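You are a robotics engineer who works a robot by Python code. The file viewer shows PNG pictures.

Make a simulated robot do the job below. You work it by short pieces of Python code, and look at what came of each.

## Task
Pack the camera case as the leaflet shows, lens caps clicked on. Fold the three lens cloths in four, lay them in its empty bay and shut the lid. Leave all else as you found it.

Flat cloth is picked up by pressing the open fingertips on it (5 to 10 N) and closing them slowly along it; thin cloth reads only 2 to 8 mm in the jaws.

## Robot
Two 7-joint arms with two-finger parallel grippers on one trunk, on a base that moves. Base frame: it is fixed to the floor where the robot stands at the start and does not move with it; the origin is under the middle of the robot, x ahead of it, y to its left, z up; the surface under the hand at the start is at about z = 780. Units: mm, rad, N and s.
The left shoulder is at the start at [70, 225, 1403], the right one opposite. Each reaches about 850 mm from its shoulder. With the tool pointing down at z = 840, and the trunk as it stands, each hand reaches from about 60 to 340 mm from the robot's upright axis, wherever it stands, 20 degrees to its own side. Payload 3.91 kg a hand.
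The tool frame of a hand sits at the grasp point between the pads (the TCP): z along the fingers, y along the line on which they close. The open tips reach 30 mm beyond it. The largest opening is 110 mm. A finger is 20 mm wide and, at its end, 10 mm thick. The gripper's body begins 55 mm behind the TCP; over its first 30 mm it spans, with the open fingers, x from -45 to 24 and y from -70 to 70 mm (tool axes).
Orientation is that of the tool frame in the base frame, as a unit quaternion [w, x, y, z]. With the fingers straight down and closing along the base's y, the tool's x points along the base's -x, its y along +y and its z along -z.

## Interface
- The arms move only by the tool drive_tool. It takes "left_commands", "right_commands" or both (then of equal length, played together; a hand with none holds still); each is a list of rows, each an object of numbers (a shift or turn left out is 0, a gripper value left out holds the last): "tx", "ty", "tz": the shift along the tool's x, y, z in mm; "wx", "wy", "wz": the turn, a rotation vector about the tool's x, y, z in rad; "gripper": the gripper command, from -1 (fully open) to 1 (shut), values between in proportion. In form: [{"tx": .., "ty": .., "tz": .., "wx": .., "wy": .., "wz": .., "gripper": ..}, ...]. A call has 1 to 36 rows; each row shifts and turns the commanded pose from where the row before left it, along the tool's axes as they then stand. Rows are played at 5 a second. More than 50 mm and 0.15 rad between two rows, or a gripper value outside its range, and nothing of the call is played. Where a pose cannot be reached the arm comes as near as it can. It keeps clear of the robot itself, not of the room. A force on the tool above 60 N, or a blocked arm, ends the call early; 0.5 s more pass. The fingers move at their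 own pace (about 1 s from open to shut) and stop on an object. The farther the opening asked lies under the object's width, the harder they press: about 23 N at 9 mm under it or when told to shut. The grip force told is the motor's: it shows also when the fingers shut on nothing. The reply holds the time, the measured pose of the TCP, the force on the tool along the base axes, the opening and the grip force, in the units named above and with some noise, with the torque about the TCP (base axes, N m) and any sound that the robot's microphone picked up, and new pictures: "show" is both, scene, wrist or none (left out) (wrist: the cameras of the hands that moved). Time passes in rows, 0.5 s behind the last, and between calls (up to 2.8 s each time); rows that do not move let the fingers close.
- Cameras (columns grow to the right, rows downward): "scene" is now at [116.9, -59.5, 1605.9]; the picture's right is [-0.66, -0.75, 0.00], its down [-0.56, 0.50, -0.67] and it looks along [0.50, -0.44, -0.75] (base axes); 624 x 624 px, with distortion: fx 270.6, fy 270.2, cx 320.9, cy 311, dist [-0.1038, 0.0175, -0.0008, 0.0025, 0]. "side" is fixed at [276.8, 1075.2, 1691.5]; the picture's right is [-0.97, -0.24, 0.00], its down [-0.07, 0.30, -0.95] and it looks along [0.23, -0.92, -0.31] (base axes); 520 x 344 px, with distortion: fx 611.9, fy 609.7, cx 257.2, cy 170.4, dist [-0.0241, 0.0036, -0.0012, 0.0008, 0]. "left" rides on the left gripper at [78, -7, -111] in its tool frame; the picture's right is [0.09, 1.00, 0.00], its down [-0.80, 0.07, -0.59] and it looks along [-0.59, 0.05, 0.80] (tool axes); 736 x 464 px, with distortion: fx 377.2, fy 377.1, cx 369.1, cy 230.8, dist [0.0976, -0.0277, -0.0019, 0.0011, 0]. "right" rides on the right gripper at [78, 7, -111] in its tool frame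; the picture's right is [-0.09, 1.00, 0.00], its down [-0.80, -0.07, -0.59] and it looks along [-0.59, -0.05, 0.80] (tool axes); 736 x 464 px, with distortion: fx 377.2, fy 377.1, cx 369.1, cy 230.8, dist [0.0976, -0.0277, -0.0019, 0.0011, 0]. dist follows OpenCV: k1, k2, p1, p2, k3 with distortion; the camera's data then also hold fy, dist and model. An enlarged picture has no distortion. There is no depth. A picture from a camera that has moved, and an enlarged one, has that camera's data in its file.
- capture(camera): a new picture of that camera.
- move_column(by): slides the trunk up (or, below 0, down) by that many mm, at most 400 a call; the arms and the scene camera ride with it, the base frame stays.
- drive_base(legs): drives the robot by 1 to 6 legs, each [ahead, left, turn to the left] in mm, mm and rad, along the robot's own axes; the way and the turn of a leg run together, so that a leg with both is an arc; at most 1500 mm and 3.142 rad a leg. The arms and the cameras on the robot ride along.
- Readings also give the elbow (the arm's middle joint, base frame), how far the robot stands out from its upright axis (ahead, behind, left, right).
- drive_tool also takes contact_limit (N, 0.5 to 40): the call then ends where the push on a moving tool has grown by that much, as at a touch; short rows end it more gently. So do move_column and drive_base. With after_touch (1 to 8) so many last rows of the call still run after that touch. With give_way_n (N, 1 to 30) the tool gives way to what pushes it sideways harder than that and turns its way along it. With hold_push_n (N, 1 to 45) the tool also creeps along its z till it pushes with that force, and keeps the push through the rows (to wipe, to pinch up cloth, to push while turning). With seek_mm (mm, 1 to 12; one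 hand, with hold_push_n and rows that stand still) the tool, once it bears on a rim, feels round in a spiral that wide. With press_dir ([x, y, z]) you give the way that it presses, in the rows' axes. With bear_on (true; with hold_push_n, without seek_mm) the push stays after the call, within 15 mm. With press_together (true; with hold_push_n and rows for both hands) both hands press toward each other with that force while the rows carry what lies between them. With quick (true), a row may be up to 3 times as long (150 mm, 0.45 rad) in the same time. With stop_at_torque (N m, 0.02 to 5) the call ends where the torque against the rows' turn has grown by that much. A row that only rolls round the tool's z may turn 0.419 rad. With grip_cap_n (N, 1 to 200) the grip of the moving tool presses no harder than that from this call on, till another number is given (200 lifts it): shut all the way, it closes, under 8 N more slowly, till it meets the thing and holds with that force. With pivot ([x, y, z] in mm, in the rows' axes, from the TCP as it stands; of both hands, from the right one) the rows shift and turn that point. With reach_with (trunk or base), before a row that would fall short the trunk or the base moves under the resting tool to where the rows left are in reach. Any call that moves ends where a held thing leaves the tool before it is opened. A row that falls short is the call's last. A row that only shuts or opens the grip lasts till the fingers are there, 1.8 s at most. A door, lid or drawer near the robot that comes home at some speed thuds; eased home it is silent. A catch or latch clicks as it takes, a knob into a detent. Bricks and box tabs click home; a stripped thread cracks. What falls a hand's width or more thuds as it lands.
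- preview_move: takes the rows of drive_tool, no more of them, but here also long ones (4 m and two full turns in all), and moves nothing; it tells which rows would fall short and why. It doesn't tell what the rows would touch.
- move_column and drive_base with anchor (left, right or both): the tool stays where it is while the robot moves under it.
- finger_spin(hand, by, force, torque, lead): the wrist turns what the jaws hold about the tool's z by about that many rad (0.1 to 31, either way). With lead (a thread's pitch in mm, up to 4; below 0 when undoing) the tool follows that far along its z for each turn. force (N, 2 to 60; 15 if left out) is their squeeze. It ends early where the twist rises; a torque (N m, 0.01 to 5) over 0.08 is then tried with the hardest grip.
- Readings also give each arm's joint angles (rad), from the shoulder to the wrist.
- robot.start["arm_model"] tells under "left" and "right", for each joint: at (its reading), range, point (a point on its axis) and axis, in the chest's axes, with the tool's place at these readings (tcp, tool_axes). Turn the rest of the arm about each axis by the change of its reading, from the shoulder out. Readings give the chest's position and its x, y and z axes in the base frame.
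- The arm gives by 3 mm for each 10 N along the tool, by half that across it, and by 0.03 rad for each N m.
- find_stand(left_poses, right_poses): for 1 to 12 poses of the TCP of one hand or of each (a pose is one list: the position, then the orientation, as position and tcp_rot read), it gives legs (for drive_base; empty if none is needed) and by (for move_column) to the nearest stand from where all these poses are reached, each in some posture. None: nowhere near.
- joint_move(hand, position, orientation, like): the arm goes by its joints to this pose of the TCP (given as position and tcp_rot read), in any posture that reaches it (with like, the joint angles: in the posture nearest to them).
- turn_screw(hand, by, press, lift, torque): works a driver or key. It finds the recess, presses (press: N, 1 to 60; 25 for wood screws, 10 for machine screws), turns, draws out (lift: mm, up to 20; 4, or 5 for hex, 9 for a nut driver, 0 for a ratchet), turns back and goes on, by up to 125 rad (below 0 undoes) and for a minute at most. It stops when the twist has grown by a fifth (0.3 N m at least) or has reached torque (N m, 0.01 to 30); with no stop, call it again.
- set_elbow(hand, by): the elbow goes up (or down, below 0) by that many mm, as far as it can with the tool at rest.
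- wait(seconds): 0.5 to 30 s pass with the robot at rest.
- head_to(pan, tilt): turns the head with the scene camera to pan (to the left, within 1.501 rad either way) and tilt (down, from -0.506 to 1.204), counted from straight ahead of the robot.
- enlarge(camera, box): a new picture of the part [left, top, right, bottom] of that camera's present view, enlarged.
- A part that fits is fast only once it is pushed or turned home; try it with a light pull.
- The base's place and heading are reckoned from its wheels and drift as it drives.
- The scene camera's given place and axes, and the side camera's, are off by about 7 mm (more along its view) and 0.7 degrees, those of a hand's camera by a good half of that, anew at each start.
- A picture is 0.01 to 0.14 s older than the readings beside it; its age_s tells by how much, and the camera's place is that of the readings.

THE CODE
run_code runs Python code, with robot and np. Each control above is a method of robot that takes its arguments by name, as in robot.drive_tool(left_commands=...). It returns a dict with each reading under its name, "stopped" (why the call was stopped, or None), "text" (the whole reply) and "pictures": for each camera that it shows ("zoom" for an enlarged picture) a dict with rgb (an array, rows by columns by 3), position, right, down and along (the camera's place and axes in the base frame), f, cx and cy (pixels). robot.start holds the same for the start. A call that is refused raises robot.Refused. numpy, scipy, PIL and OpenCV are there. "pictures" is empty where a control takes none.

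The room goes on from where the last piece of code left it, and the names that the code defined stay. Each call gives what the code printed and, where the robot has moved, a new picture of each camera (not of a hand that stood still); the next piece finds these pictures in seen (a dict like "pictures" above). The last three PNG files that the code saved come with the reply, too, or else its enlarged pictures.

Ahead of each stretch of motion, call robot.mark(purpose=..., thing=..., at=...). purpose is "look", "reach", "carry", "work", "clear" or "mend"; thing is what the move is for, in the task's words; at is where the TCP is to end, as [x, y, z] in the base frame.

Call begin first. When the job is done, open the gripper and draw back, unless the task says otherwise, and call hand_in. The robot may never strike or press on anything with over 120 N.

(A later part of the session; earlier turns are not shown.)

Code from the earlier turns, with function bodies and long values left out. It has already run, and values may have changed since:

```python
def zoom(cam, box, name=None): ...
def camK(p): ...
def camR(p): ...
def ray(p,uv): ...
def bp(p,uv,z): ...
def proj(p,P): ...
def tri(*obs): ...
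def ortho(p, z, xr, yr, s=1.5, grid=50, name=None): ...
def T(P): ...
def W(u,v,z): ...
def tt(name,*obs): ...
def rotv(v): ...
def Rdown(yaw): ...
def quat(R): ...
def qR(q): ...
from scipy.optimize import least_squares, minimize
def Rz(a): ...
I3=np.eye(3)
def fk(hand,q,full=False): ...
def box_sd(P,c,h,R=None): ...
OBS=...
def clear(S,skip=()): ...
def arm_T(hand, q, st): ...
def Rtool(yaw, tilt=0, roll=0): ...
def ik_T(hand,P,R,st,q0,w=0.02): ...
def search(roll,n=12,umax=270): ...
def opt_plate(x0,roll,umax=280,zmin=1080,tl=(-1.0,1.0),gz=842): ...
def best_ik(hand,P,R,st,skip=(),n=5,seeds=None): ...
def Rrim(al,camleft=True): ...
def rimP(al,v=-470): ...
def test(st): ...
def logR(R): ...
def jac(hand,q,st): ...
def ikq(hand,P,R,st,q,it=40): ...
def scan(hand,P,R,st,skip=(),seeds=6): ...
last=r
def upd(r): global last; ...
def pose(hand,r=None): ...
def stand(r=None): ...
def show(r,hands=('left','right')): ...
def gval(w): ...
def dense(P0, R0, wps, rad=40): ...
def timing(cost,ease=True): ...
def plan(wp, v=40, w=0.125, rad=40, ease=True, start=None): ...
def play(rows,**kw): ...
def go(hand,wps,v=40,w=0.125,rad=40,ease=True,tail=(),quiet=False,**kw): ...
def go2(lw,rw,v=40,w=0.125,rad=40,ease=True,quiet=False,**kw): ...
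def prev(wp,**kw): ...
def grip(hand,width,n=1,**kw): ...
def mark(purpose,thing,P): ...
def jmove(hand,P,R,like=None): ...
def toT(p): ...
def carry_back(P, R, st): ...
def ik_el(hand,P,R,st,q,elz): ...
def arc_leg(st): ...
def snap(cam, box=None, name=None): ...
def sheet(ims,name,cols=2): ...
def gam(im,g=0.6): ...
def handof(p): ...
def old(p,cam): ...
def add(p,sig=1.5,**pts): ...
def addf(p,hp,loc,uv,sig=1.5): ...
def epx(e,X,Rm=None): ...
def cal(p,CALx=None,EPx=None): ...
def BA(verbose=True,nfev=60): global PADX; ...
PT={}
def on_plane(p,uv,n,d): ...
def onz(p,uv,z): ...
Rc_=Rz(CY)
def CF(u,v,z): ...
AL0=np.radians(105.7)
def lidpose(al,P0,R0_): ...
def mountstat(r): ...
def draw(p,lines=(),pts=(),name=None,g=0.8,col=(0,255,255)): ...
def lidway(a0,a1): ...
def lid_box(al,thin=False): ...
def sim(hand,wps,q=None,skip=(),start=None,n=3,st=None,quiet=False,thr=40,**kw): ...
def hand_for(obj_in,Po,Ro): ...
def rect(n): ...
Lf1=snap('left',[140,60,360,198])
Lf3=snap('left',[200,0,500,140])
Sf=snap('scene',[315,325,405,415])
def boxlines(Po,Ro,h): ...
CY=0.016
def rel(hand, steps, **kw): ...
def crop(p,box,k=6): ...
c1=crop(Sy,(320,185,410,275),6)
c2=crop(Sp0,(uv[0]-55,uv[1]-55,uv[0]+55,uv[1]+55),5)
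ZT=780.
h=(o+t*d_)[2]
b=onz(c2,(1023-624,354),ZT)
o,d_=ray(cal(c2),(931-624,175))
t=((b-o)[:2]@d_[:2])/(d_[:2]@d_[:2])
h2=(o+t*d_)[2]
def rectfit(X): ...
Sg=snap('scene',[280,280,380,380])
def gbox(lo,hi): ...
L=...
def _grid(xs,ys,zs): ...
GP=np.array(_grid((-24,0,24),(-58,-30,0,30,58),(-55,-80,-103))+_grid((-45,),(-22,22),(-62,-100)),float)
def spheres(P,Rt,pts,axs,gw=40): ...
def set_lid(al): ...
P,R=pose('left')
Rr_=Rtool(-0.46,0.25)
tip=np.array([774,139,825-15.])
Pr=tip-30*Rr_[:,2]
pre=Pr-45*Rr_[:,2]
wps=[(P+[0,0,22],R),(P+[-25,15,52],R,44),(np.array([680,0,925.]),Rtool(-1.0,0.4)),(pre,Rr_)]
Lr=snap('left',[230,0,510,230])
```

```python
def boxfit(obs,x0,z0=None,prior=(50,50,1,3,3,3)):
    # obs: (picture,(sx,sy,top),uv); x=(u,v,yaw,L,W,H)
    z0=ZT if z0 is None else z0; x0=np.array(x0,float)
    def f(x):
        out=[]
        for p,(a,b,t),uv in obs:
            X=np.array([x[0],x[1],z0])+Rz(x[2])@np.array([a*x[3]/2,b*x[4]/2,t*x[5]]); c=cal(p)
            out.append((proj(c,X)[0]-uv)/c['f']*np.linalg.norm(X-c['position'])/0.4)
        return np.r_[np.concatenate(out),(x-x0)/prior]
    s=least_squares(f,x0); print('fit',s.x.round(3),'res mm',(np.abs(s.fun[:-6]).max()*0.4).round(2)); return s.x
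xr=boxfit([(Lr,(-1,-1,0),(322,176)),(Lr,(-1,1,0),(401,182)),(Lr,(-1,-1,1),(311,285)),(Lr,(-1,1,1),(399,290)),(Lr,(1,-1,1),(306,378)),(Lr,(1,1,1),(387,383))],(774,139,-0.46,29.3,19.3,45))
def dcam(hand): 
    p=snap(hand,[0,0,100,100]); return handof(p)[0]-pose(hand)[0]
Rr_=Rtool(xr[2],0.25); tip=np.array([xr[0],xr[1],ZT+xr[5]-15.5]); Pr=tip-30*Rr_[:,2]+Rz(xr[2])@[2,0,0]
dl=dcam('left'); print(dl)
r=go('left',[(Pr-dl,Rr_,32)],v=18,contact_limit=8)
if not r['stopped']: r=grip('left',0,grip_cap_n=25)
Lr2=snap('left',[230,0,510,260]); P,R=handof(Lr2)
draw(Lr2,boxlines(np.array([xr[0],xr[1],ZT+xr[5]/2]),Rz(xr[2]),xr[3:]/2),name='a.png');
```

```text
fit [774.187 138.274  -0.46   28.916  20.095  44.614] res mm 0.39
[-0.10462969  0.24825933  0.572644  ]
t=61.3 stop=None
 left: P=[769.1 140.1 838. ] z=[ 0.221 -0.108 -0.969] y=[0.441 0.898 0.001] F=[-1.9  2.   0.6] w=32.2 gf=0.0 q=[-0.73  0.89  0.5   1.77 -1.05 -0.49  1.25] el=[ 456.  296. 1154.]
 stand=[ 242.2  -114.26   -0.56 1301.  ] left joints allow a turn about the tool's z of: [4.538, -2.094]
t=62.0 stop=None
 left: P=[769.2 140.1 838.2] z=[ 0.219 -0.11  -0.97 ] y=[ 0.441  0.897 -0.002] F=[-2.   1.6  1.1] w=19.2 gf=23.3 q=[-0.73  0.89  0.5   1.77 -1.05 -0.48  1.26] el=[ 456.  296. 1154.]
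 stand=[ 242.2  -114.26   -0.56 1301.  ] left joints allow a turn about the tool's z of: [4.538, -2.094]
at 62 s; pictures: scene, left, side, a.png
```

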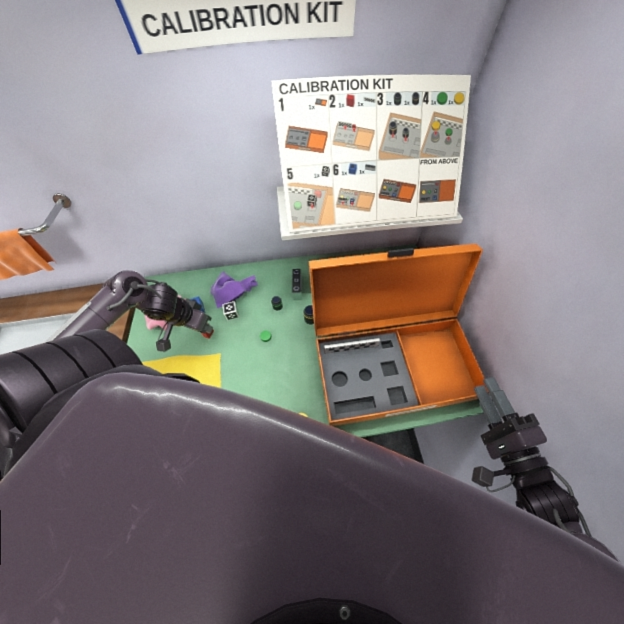

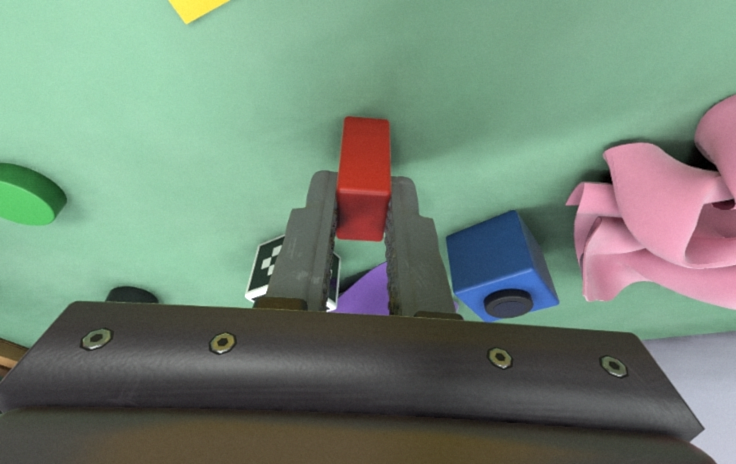

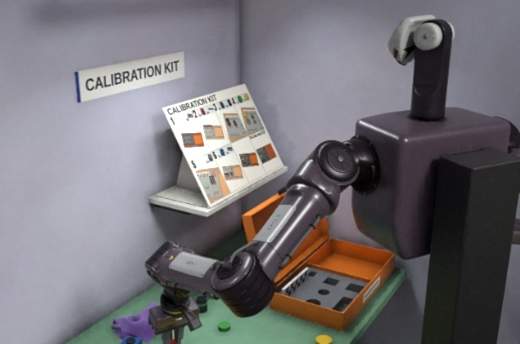

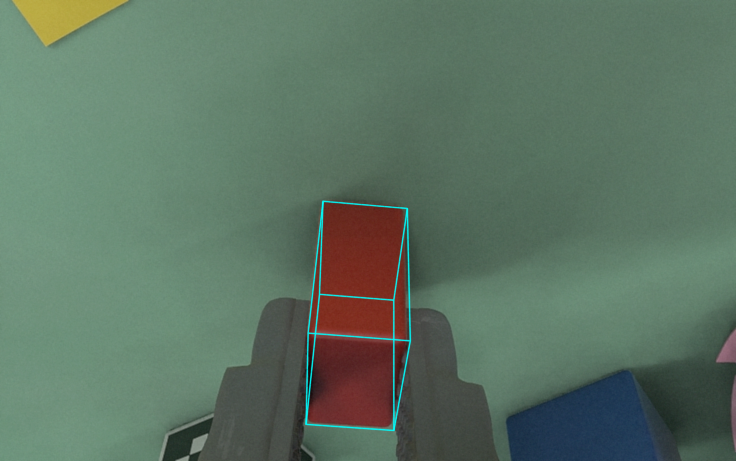

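```python
def in_hand(p,Po,Ro,centre_y=True):
    P,R=handof(p); t=R.T@(np.array(Po,float)-P); print('in hand',t.round(2))
    if centre_y: t[1]=0
    return t,R.T@Ro
red_in=in_hand(Lr2,[xr[0],xr[1],ZT],Rz(xr[2]))   # bottom centre
ZF=812.5; ZB=789.3
def pocket(n): return np.mean([PT[n+k] for k in('BL','BR','FL','FR')],0)
pc=pocket('red'); print(pc)
Ph_,Rs=hand_for(red_in,[pc[0],pc[1],ZF+4],Rz(CY-np.pi/2))
P,R=pose('left')
wps=[(P+[0,0,40],R),(np.array([650,-120,925.]),Rtool(-1.15,0.25)),(np.array([625,-320,922.]),Rs),(Ph_+[0,0,40],Rs),(Ph_,Rs)]
sim('left',wps,rad=[25,100,40,15],v=[22,45,45,25,12],thr=50)
mark('carry','red block',Ph_-[0,0,27])
r=go('left',wps,rad=[25,100,40,15],v=[22,45,45,25,12],show='wrist')
def check(obj_in,half,target,yaw,rects,sbox,lbox=[200,0,540,260],name='a.png',extra=()):
    Lq=snap('left',lbox); Sq=snap('scene',sbox); P,R=handof(Lq); Po=P+R@obj_in[0]; Ro=R@obj_in[1]
    print('obj',Po.round(2),'target',np.round(target,2),'err',(Po-target).round(2),'rot err',logR(Ro@Rz(yaw).T).round(4))
    L=(boxlines(Po+Ro[:,2]*half[2],Ro,half) if half is not None else [])+list(rects)+list(extra)
    sheet([gam(Sq['rgb'],0.7),gam(Lq['rgb'],0.7),draw(Sq,L,g=0.7),draw(Lq,L,g=0.7)],name); return Po,Ro,Lq,Sq
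Po,Ro,Lq,Sq=check(red_in,xr[3:]/2,pc,CY-np.pi/2,[rect('red'),rect('cube')],[360,320,412,372])
```

```text
in hand [ 9.01  0.37 58.21]
[ 655.37191037 -373.77638818  812.47965158]
20 rows {'lid': (26, 19), 'lidL': (32, 10), 'lidT': (29, 19)} jm 0.0 q [ 0.9   0.33 -1.19  1.4  -1.28 -0.6   1.35] el [ 659.  -14. 1127.]
t=66.9 stop=None
 left: P=[ 653.8 -368.2  875. ] z=[ 0.006 -0.244 -0.97 ] y=[1.    0.013 0.002] F=[-2.7  1.5 -0.5] w=19.2 gf=23.0 q=[ 1.1   0.39 -1.49  1.48 -1.15 -0.42  1.5 ] el=[ 688.  -19. 1173.]
 stand=[ 242.2  -114.26   -0.56 1300.5 ] left joints allow a turn about the tool's z of: [5.061, -1.745]
obj [ 654.29 -372.88  816.84] target [ 655.37 -373.78  812.48] err [-1.08  0.9   4.36] rot err [ 0.0018 -0.0031 -0.0048]
at 67 s; pictures: scene, left, side, a.png
```

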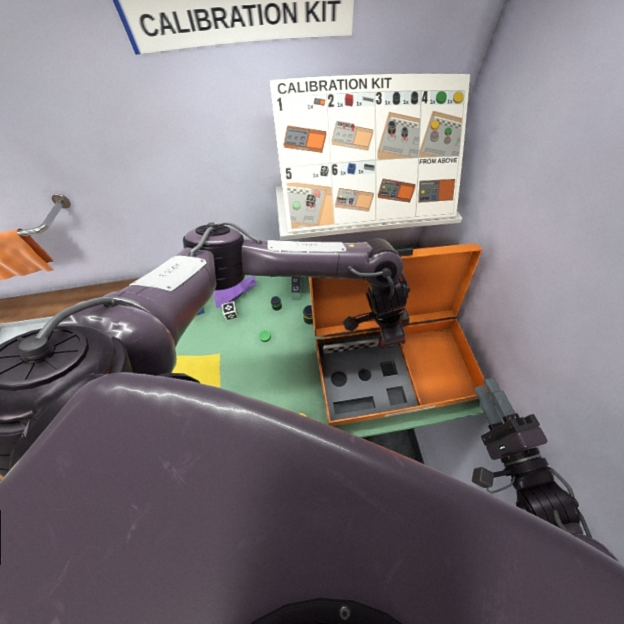

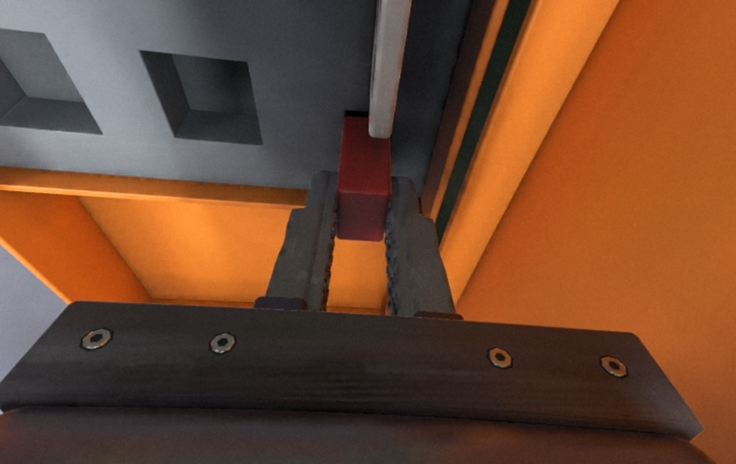

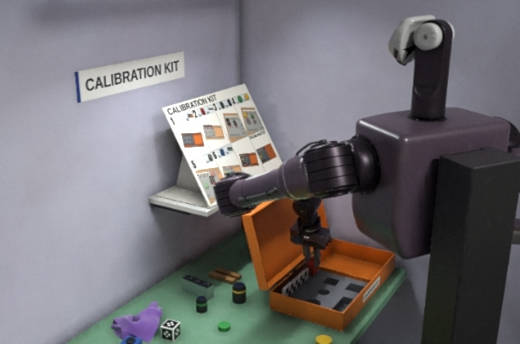

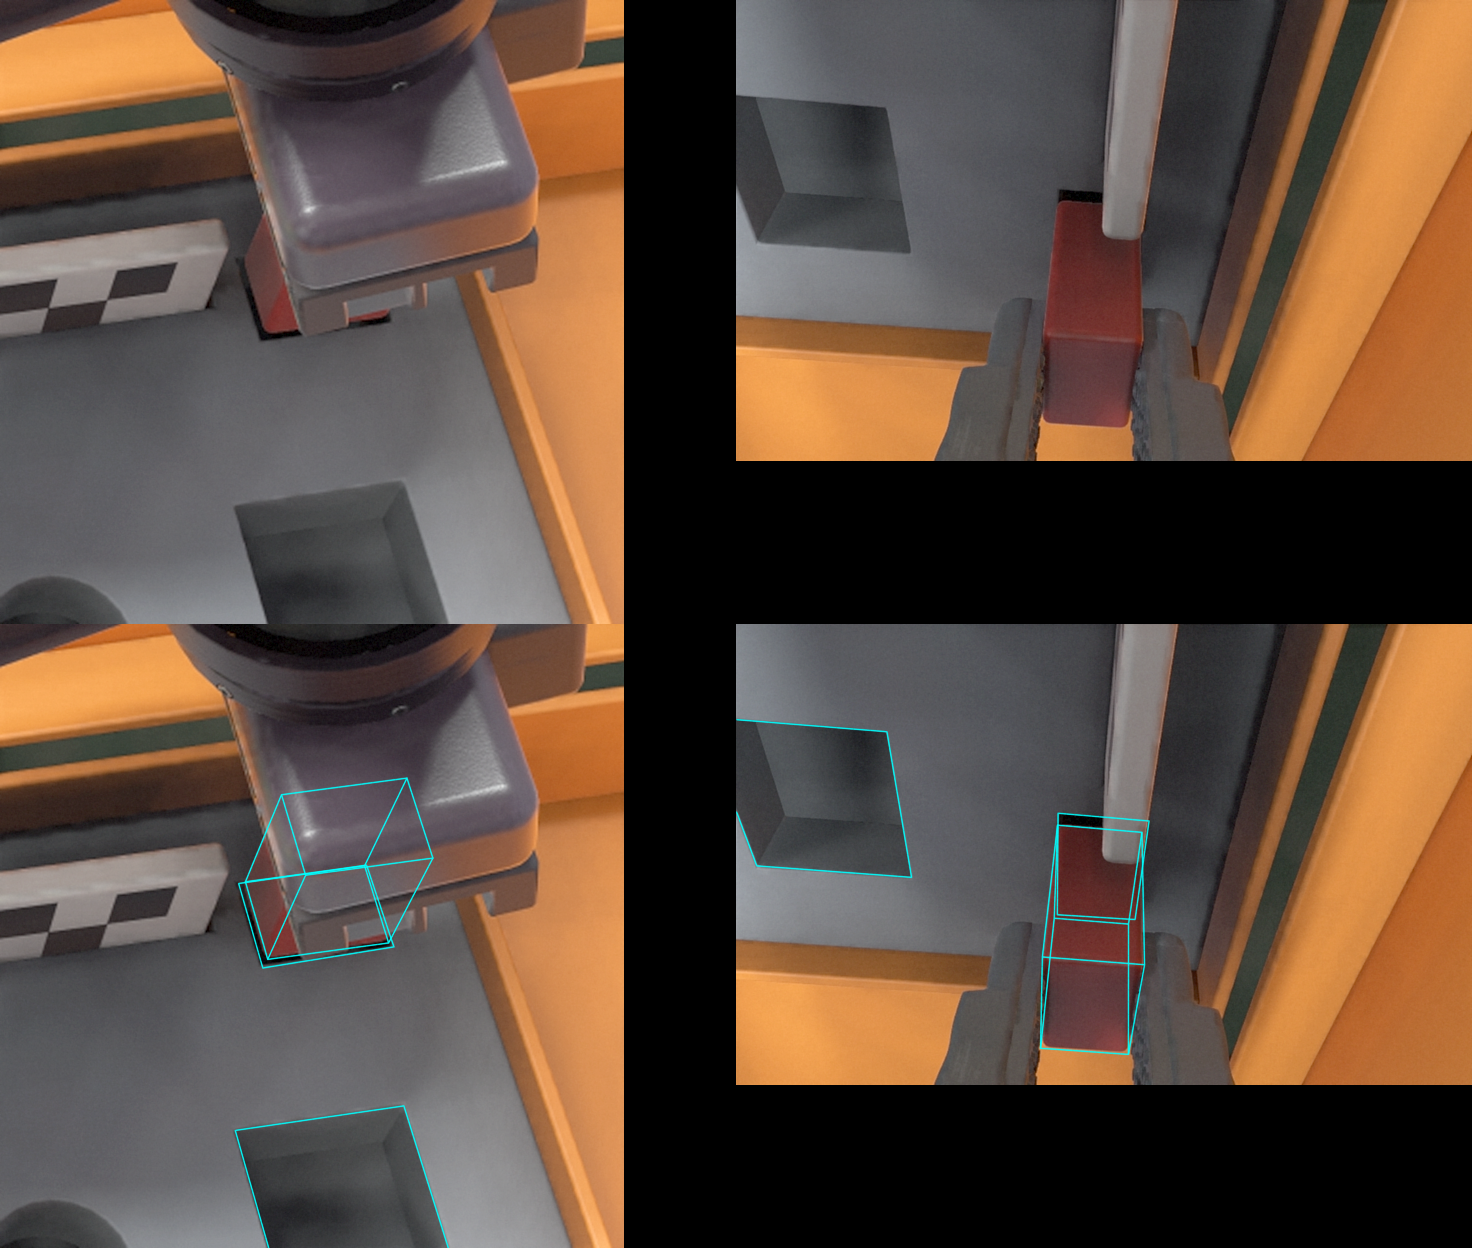

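```python
def sink(hand,e,depth,lim=7,**kw):
    steps=[(-e[0]*0.6,-e[1]*0.6,-0.5),(-e[0]*0.4,-e[1]*0.4,-1.0),(0,0,-2),(0,0,-3)]; left=depth-6.5
    while left>0.01: s=min(5,left); steps.append((0,0,-s)); left-=s
    return rel(hand,steps,contact_limit=lim,**kw)
r=sink('left',Po-pc,Po[2]-ZB+1.5)
Po,Ro,Lq,Sq=check(red_in,xr[3:]/2,pc,CY-np.pi/2,[rect('red'),rect('cube')],[360,320,412,372])
```

```text
t=69.7 stop=stopped in row 9 (left hand): the force on the tool changed by as much as was asked; the commanded pose now lies on the row's line, as far along as the tool got
 left: P=[ 654.7 -369.2  848.2] z=[ 0.006 -0.244 -0.97 ] y=[1.    0.013 0.002] F=[-2.3  2.1  0.5] w=19.2 gf=23.1 q=[ 1.07  0.37 -1.51  1.41 -1.08 -0.43  1.44] el=[ 682.  -21. 1163.]
 stand=[ 242.2  -114.26   -0.56 1300.5 ] left joints allow a turn about the tool's z of: [5.061, -3.142] stopped in row 9 (left hand): the force on the tool changed by as much as was asked; the commanded pose now lies on the row's line, as far along as the tool got
obj [ 655.12 -373.98  790.15] target [ 655.37 -373.78  812.48] err [ -0.25  -0.21 -22.33] rot err [ 0.0016 -0.0028 -0.0048]
at 70 s; pictures: scene, left, side, a.png
```

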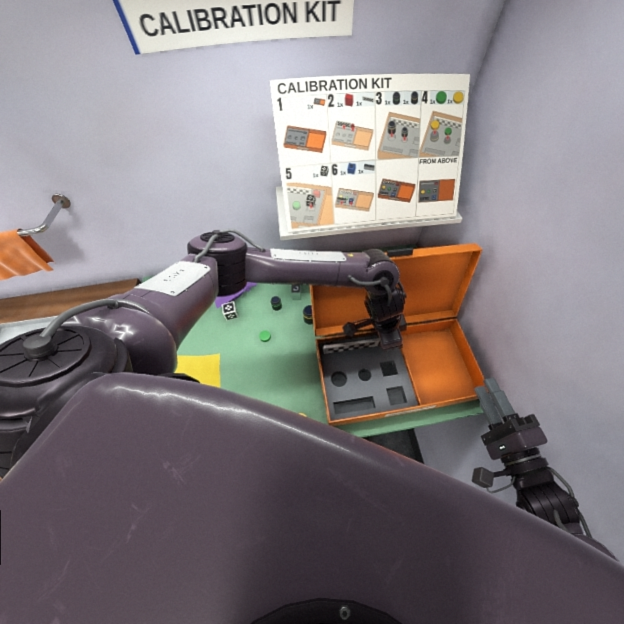

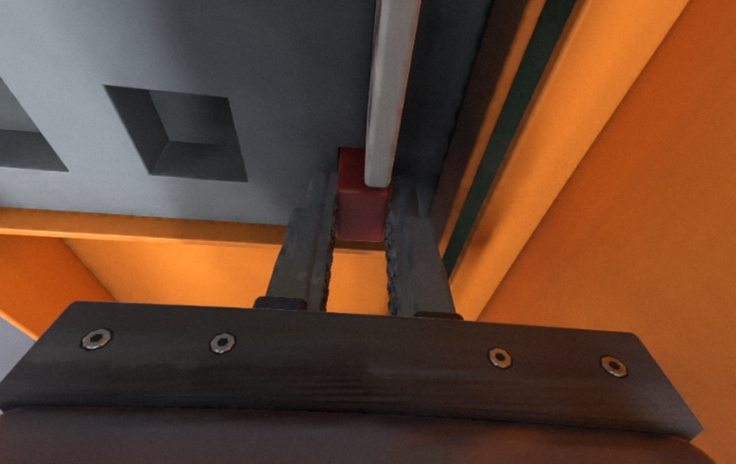

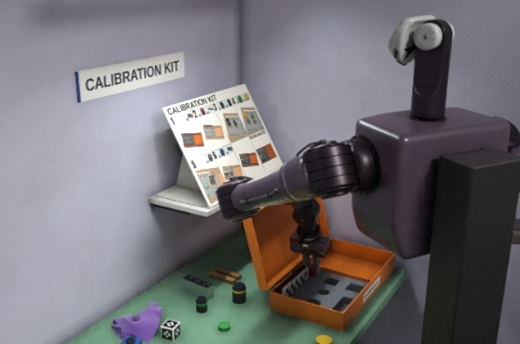

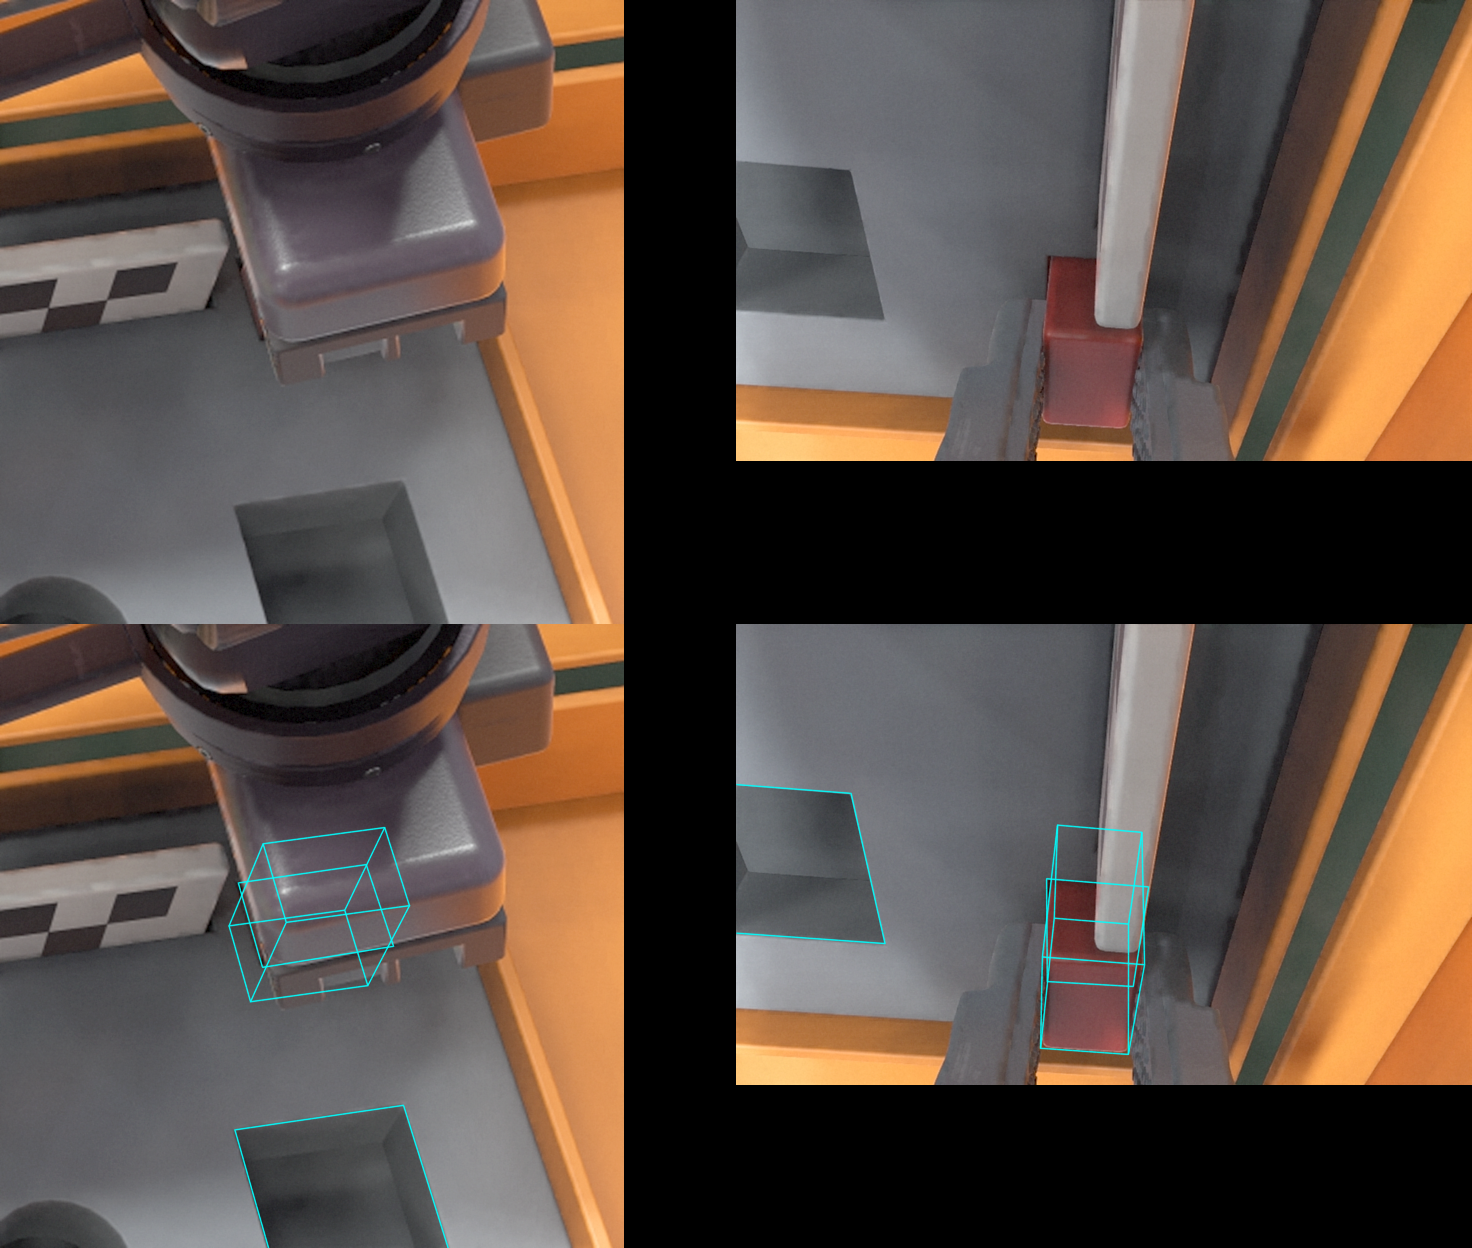

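```python
ZB=790.
OBS['leaflet']=((965,-352,1200),(10,212,165),rotv([0,0.5,0]))
mark('clear','red block',pose('left')[0]+[-30,20,50])
r=grip('left',27)
P,R=pose('left')
Rg=Rtool(-1.1,0.35); tip=np.array([844.1,-74.7,802.]); Pg=tip-30*Rg[:,2]; pre=Pg-42*Rg[:,2]
wps=[(P+[0,0,32],R),(P+[-30,60,62],R,54),(np.array([670,-90,915.]),Rtool(-1.35,0.3)),(pre,Rg)]
sim('left',wps,rad=[12,40,80],v=[16,35,45,40],thr=60)
mark('reach','green-ringed lens',Pg)
r=go('left',wps,rad=[12,40,80],v=[16,35,45,40],show='wrist')
print({k:round(v) for k,v in clear(spheres(*arm_T('left',r['left_joint angles'],stand()))).items() if v<60})
def circ(c,rad,n=33,Ro=I3): a=np.linspace(0,2*np.pi,n); return [np.array(c,float)+Ro@np.array([rad*np.cos(t),rad*np.sin(t),0]) for t in a]
Lg=snap('left',[250,30,490,230]); Sg=snap('scene',[255,280,330,355])
L=[circ((844.1,-74.7,780),15),circ((844.1,-74.7,811),15),circ((844.1,-74.7,819.6),12)]
sheet([gam(Lg['rgb'],0.7),draw(Lg,L,g=0.7),gam(Sg['rgb'],0.7)],'a.png')
```

```text
t=70.5 stop=None
 left: P=[ 654.6 -369.   847.8] z=[ 0.005 -0.241 -0.971] y=[1.    0.013 0.002] F=[-2.  2.  1.] w=26.9 gf=0.1 q=[ 1.06  0.37 -1.51  1.41 -1.08 -0.43  1.44] el=[ 682.  -21. 1163.]
 stand=[ 242.2  -114.26   -0.56 1300.5 ] left joints allow a turn about the tool's z of: [5.061, -3.142]
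14 rows {'lid': (21, 0), 'plate': (57, 0), 'lidL': (20, 6), 'lidT': (29, 0), 'lidB': (53, 0)} jm 0.22 q [ 0.92  1.29 -1.4   1.68 -0.78 -0.13  1.29] el [ 640.  237. 1241.]
t=73.8 stop=None
 left: P=[832.5 -51.1 868.9] z=[ 0.158 -0.313 -0.937] y=[ 0.891  0.455 -0.002] F=[-3.2  1.6 -1.1] w=54.2 gf=0.0 q=[ 0.86  1.32 -1.35  1.7  -0.76 -0.13  1.28] el=[ 635.  239. 1243.]
 stand=[ 242.2  -114.26   -0.56 1300.9 ] left joints allow a turn about the tool's z of: [4.363, -1.745]
{}
at 74 s; pictures: scene, left, side, a.png
```

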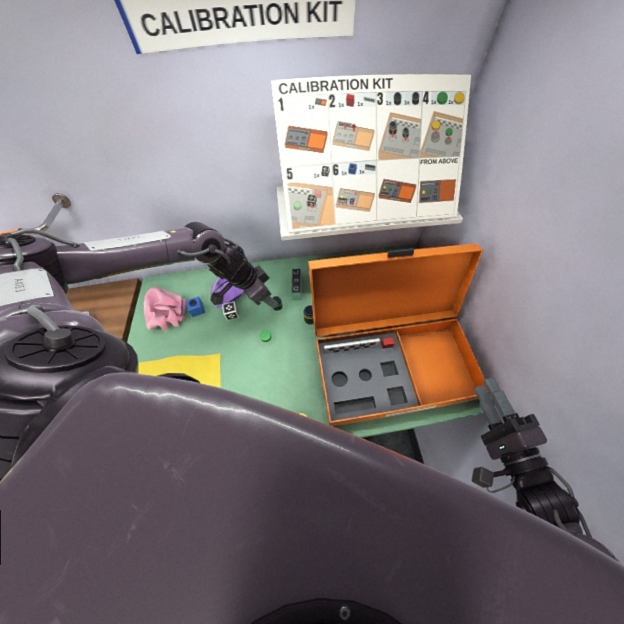

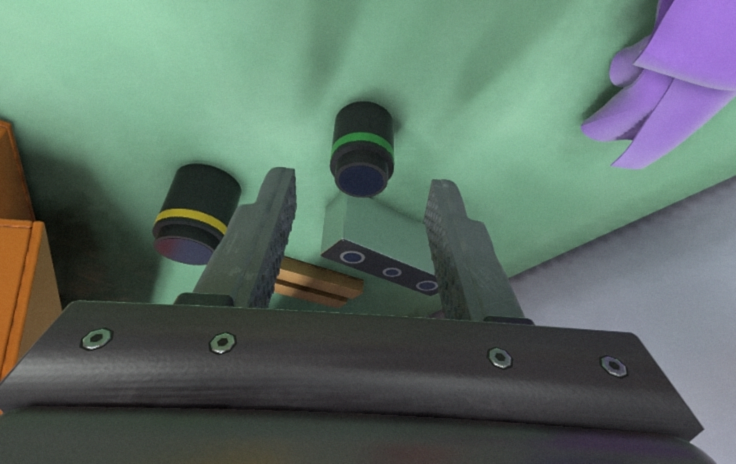

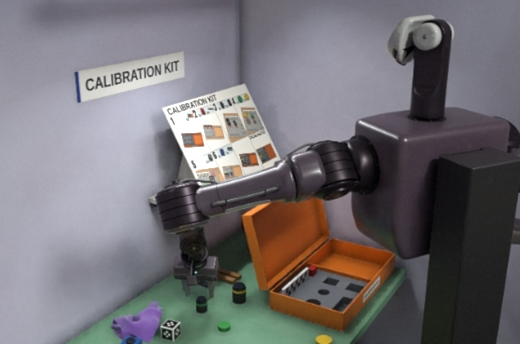

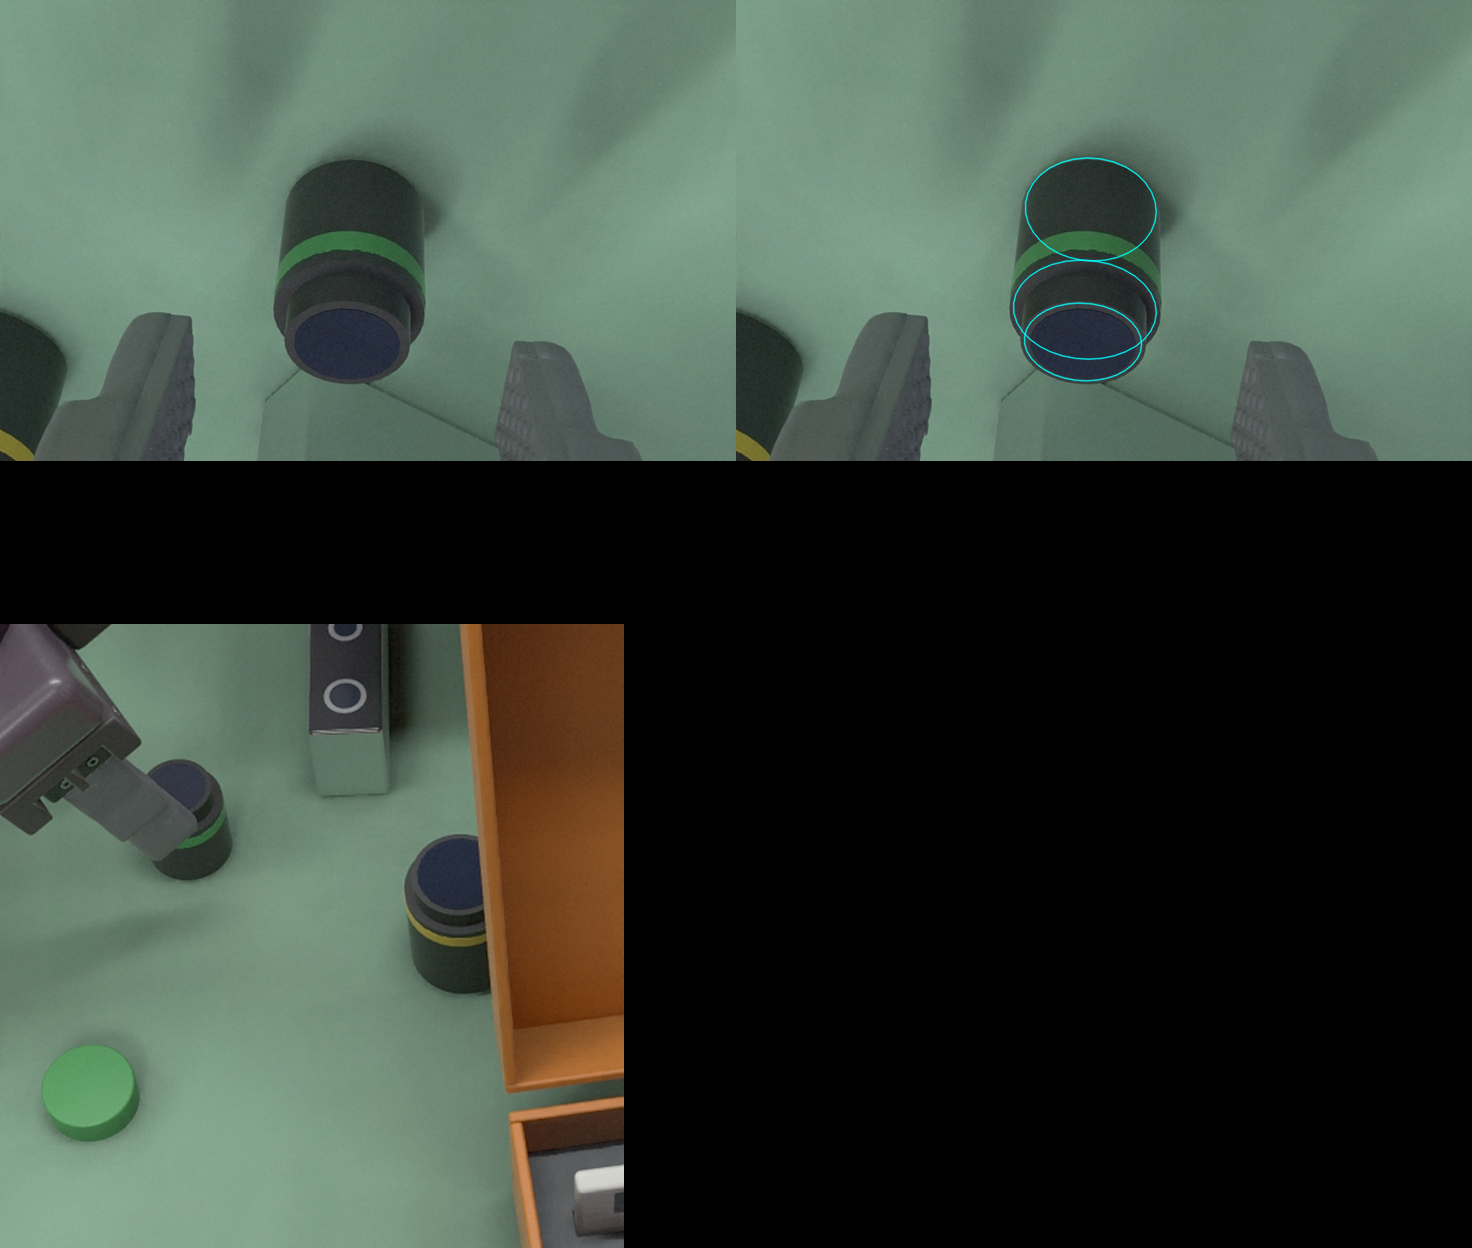

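```python
def cylfit(obs,x0,z0=None,prior=None):
    # x=(u,v,R,h,r,H); level 0: base (R,0), 1: shoulder (R,h), 2: top (r,H)
    z0=ZT if z0 is None else z0; x0=np.array(x0,float); prior=np.array(prior or (50,50,3,3,3,3))
    def f(x):
        out=[]
        for p,lv,uvs in obs:
            rad,z=[(x[2],0),(x[2],x[3]),(x[4],x[5])][lv]
            for uv in uvs:
                o,d=ray(cal(p),uv); X=o+d*(z0+z-o[2])/d[2]; out.append((np.hypot(X[0]-x[0],X[1]-x[1])-rad)/0.3)
        return np.r_[out,(x-x0)/prior]
    s=least_squares(f,x0); print('fit',s.x.round(2),'res mm',(np.abs(s.fun[:-6]).max()*0.3).round(2)); return s.x
def cyl_lines(x,Po=None,Ro=I3):
    Po=np.array([x[0],x[1],ZT]) if Po is None else Po
    return [circ(Po,x[2],Ro=Ro),circ(Po+Ro[:,2]*x[3],x[2],Ro=Ro),circ(Po+Ro[:,2]*x[5],x[4],Ro=Ro)]
xg=cylfit([(Lg,0,[(351,160),(310,173)]),(Lg,1,[(274,306),(425,310),(350,256)]),(Lg,2,[(285,340),(409,345),(348,302),(348,384)]),(Sg,2,[(179,136)]),(Sg,0,[(190,255),(232,221)])],(844,-74.7,15.7,31,12.6,40))
tip=np.array([xg[0],xg[1],ZT+xg[3]-8]); Pg=tip-30*Rg[:,2]+Rz(-1.1)@[2,0,0]
dl=dcam('left')
r=go('left',[(Pg-dl,Rg,44)],v=18,contact_limit=8)
if not r['stopped']: r=grip('left',0,grip_cap_n=25)
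Lg2=snap('left',[230,60,510,280]); draw(Lg2,cyl_lines(xg),name='a.png',g=0.65);
```

```text
fit [844.87 -75.45  15.48  29.5   12.75  39.16] res mm 0.62
t=76.5 stop=None
 left: P=[841.1 -69.1 828.4] z=[ 0.159 -0.305 -0.939] y=[0.89  0.457 0.002] F=[-1.9  1.8  0.9] w=44.1 gf=0.0 q=[ 0.88  1.19 -1.44  1.56 -0.7  -0.14  1.26] el=[ 651.  213. 1220.]
 stand=[ 242.2  -114.26   -0.56 1300.5 ] left joints allow a turn about the tool's z of: [4.538, -1.92]
t=77.4 stop=None
 left: P=[841.2 -69.7 828.5] z=[ 0.155 -0.305 -0.94 ] y=[ 0.89   0.456 -0.002] F=[-1.7  1.4  1. ] w=30.8 gf=22.9 q=[ 0.88  1.19 -1.44  1.56 -0.7  -0.13  1.26] el=[ 651.  212. 1220.]
 stand=[ 242.2  -114.26   -0.56 1300.5 ] left joints allow a turn about the tool's z of: [4.538, -1.92]
at 77 s; pictures: scene, left, side, a.png
```

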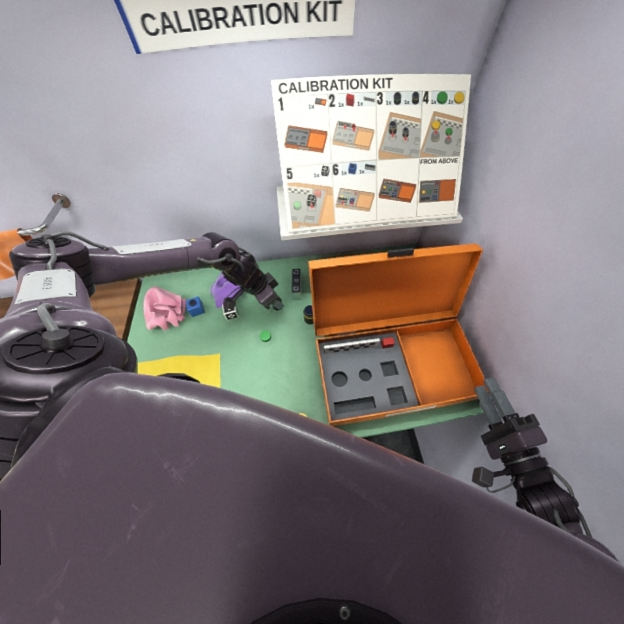

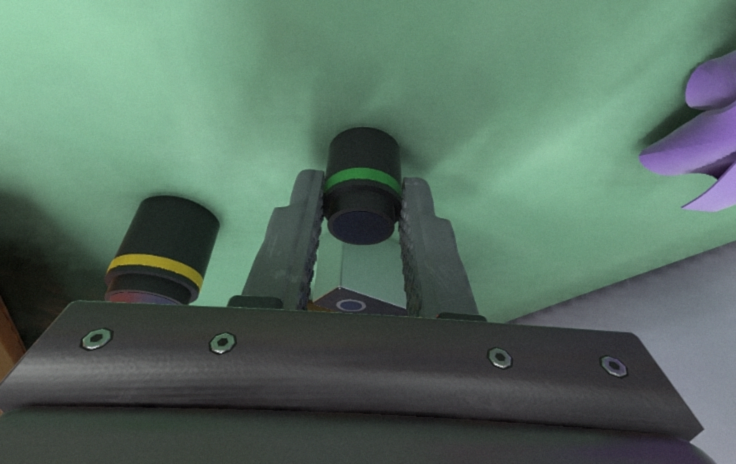

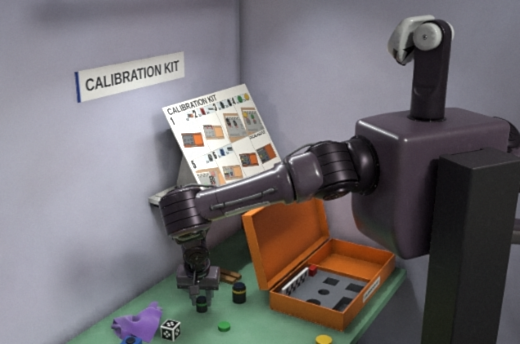

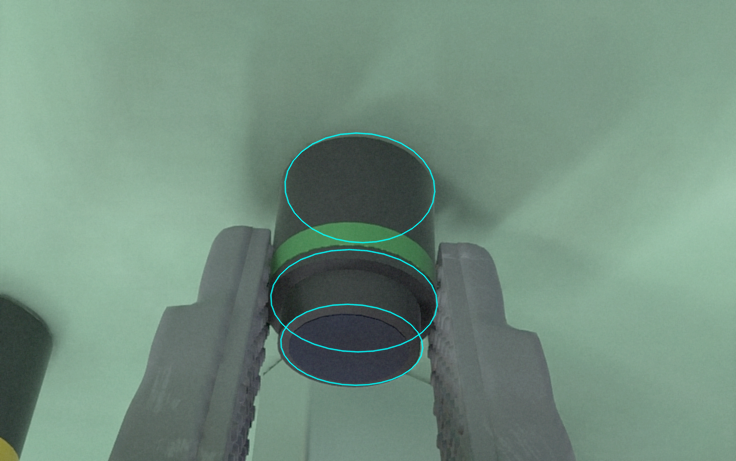

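```python
def circfit(obs,x0,z):
    def f(x): return [np.hypot(*(lambda o,d:(o+d*(z-o[2])/d[2])[:2]-x[:2])(*ray(cal(p),uv)))-x[2] for p,uvs in obs for uv in uvs]
    s=least_squares(f,x0); print('circle',s.x.round(2),np.abs(s.fun).max().round(2)); return s.x
hG=circfit([(Lf1,[(433,172),(612,192),(503,128),(543,238)]),(Sf,[(298,333),(387,343),(338,296),(348,381)])],(577,-295,16),ZF)
hY=circfit([(Lf3,[(87,46),(311,85),(227,154)]),(Sf,[(114,362),(223,368),(165,312),(172,418)])],(577,-227,21),ZF)
g_in=in_hand(Lg2,np.array([xg[0],xg[1],ZT])+Rz(-1.1)@[0.3,0,0],Rz(-1.1))
pc=np.array([hG[0],hG[1],ZF]); yw=-1.2
Ph_,Rs=hand_for(g_in,pc+[0,0,4],Rz(yw))
P,R=pose('left')
wps=[(P+[-5,5,45],R),(np.array([660,-75,905.]),Rs),(Ph_+[0,10,40],Rs),(Ph_,Rs)]
sim('left',wps,rad=[25,100,25],v=[22,45,45,14],thr=50)
mark('carry','green-ringed lens',Ph_-[0,0,20])
r=go('left',wps,rad=[25,100,25],v=[22,45,45,14],show='wrist')
P,R=handof(snap('left',[0,0,99,99]))
Po,Ro,Lq,Sq=check(g_in,None,pc,yw,[circ(pc,hG[2]),circ((hY[0],hY[1],ZF),hY[2])],[335,345,395,405],extra=cyl_lines(xg,P+R@g_in[0],R@g_in[1]))
```

```text
circle [ 577.93 -295.41   16.9 ] 0.33
circle [ 576.69 -227.34   20.89] 0.3
in hand [ 9.73  0.47 48.58]
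15 rows {} jm 0.25 q [ 0.9   0.6  -1.51  1.93 -1.04 -0.79  1.93] el [ 674.   63. 1140.]
t=81.3 stop=None
 left: P=[ 574.8 -287.6  864.2] z=[ 0.124 -0.314 -0.941] y=[0.931 0.366 0.   ] F=[-1.7  1.1  0.5] w=30.8 gf=23.3 q=[ 0.9   0.62 -1.51  1.95 -1.04 -0.8   1.94] el=[ 675.   63. 1141.]
 stand=[ 242.2  -114.26   -0.56 1300.3 ] left joints allow a turn about the tool's z of: [5.585, -4.189]
obj [ 577.47 -293.66  815.81] target [ 577.93 -295.41  812.5 ] err [-0.46  1.75  3.31] rot err [0.0058 0.0012 0.0001]
at 81 s; pictures: scene, left, side, a.png
```

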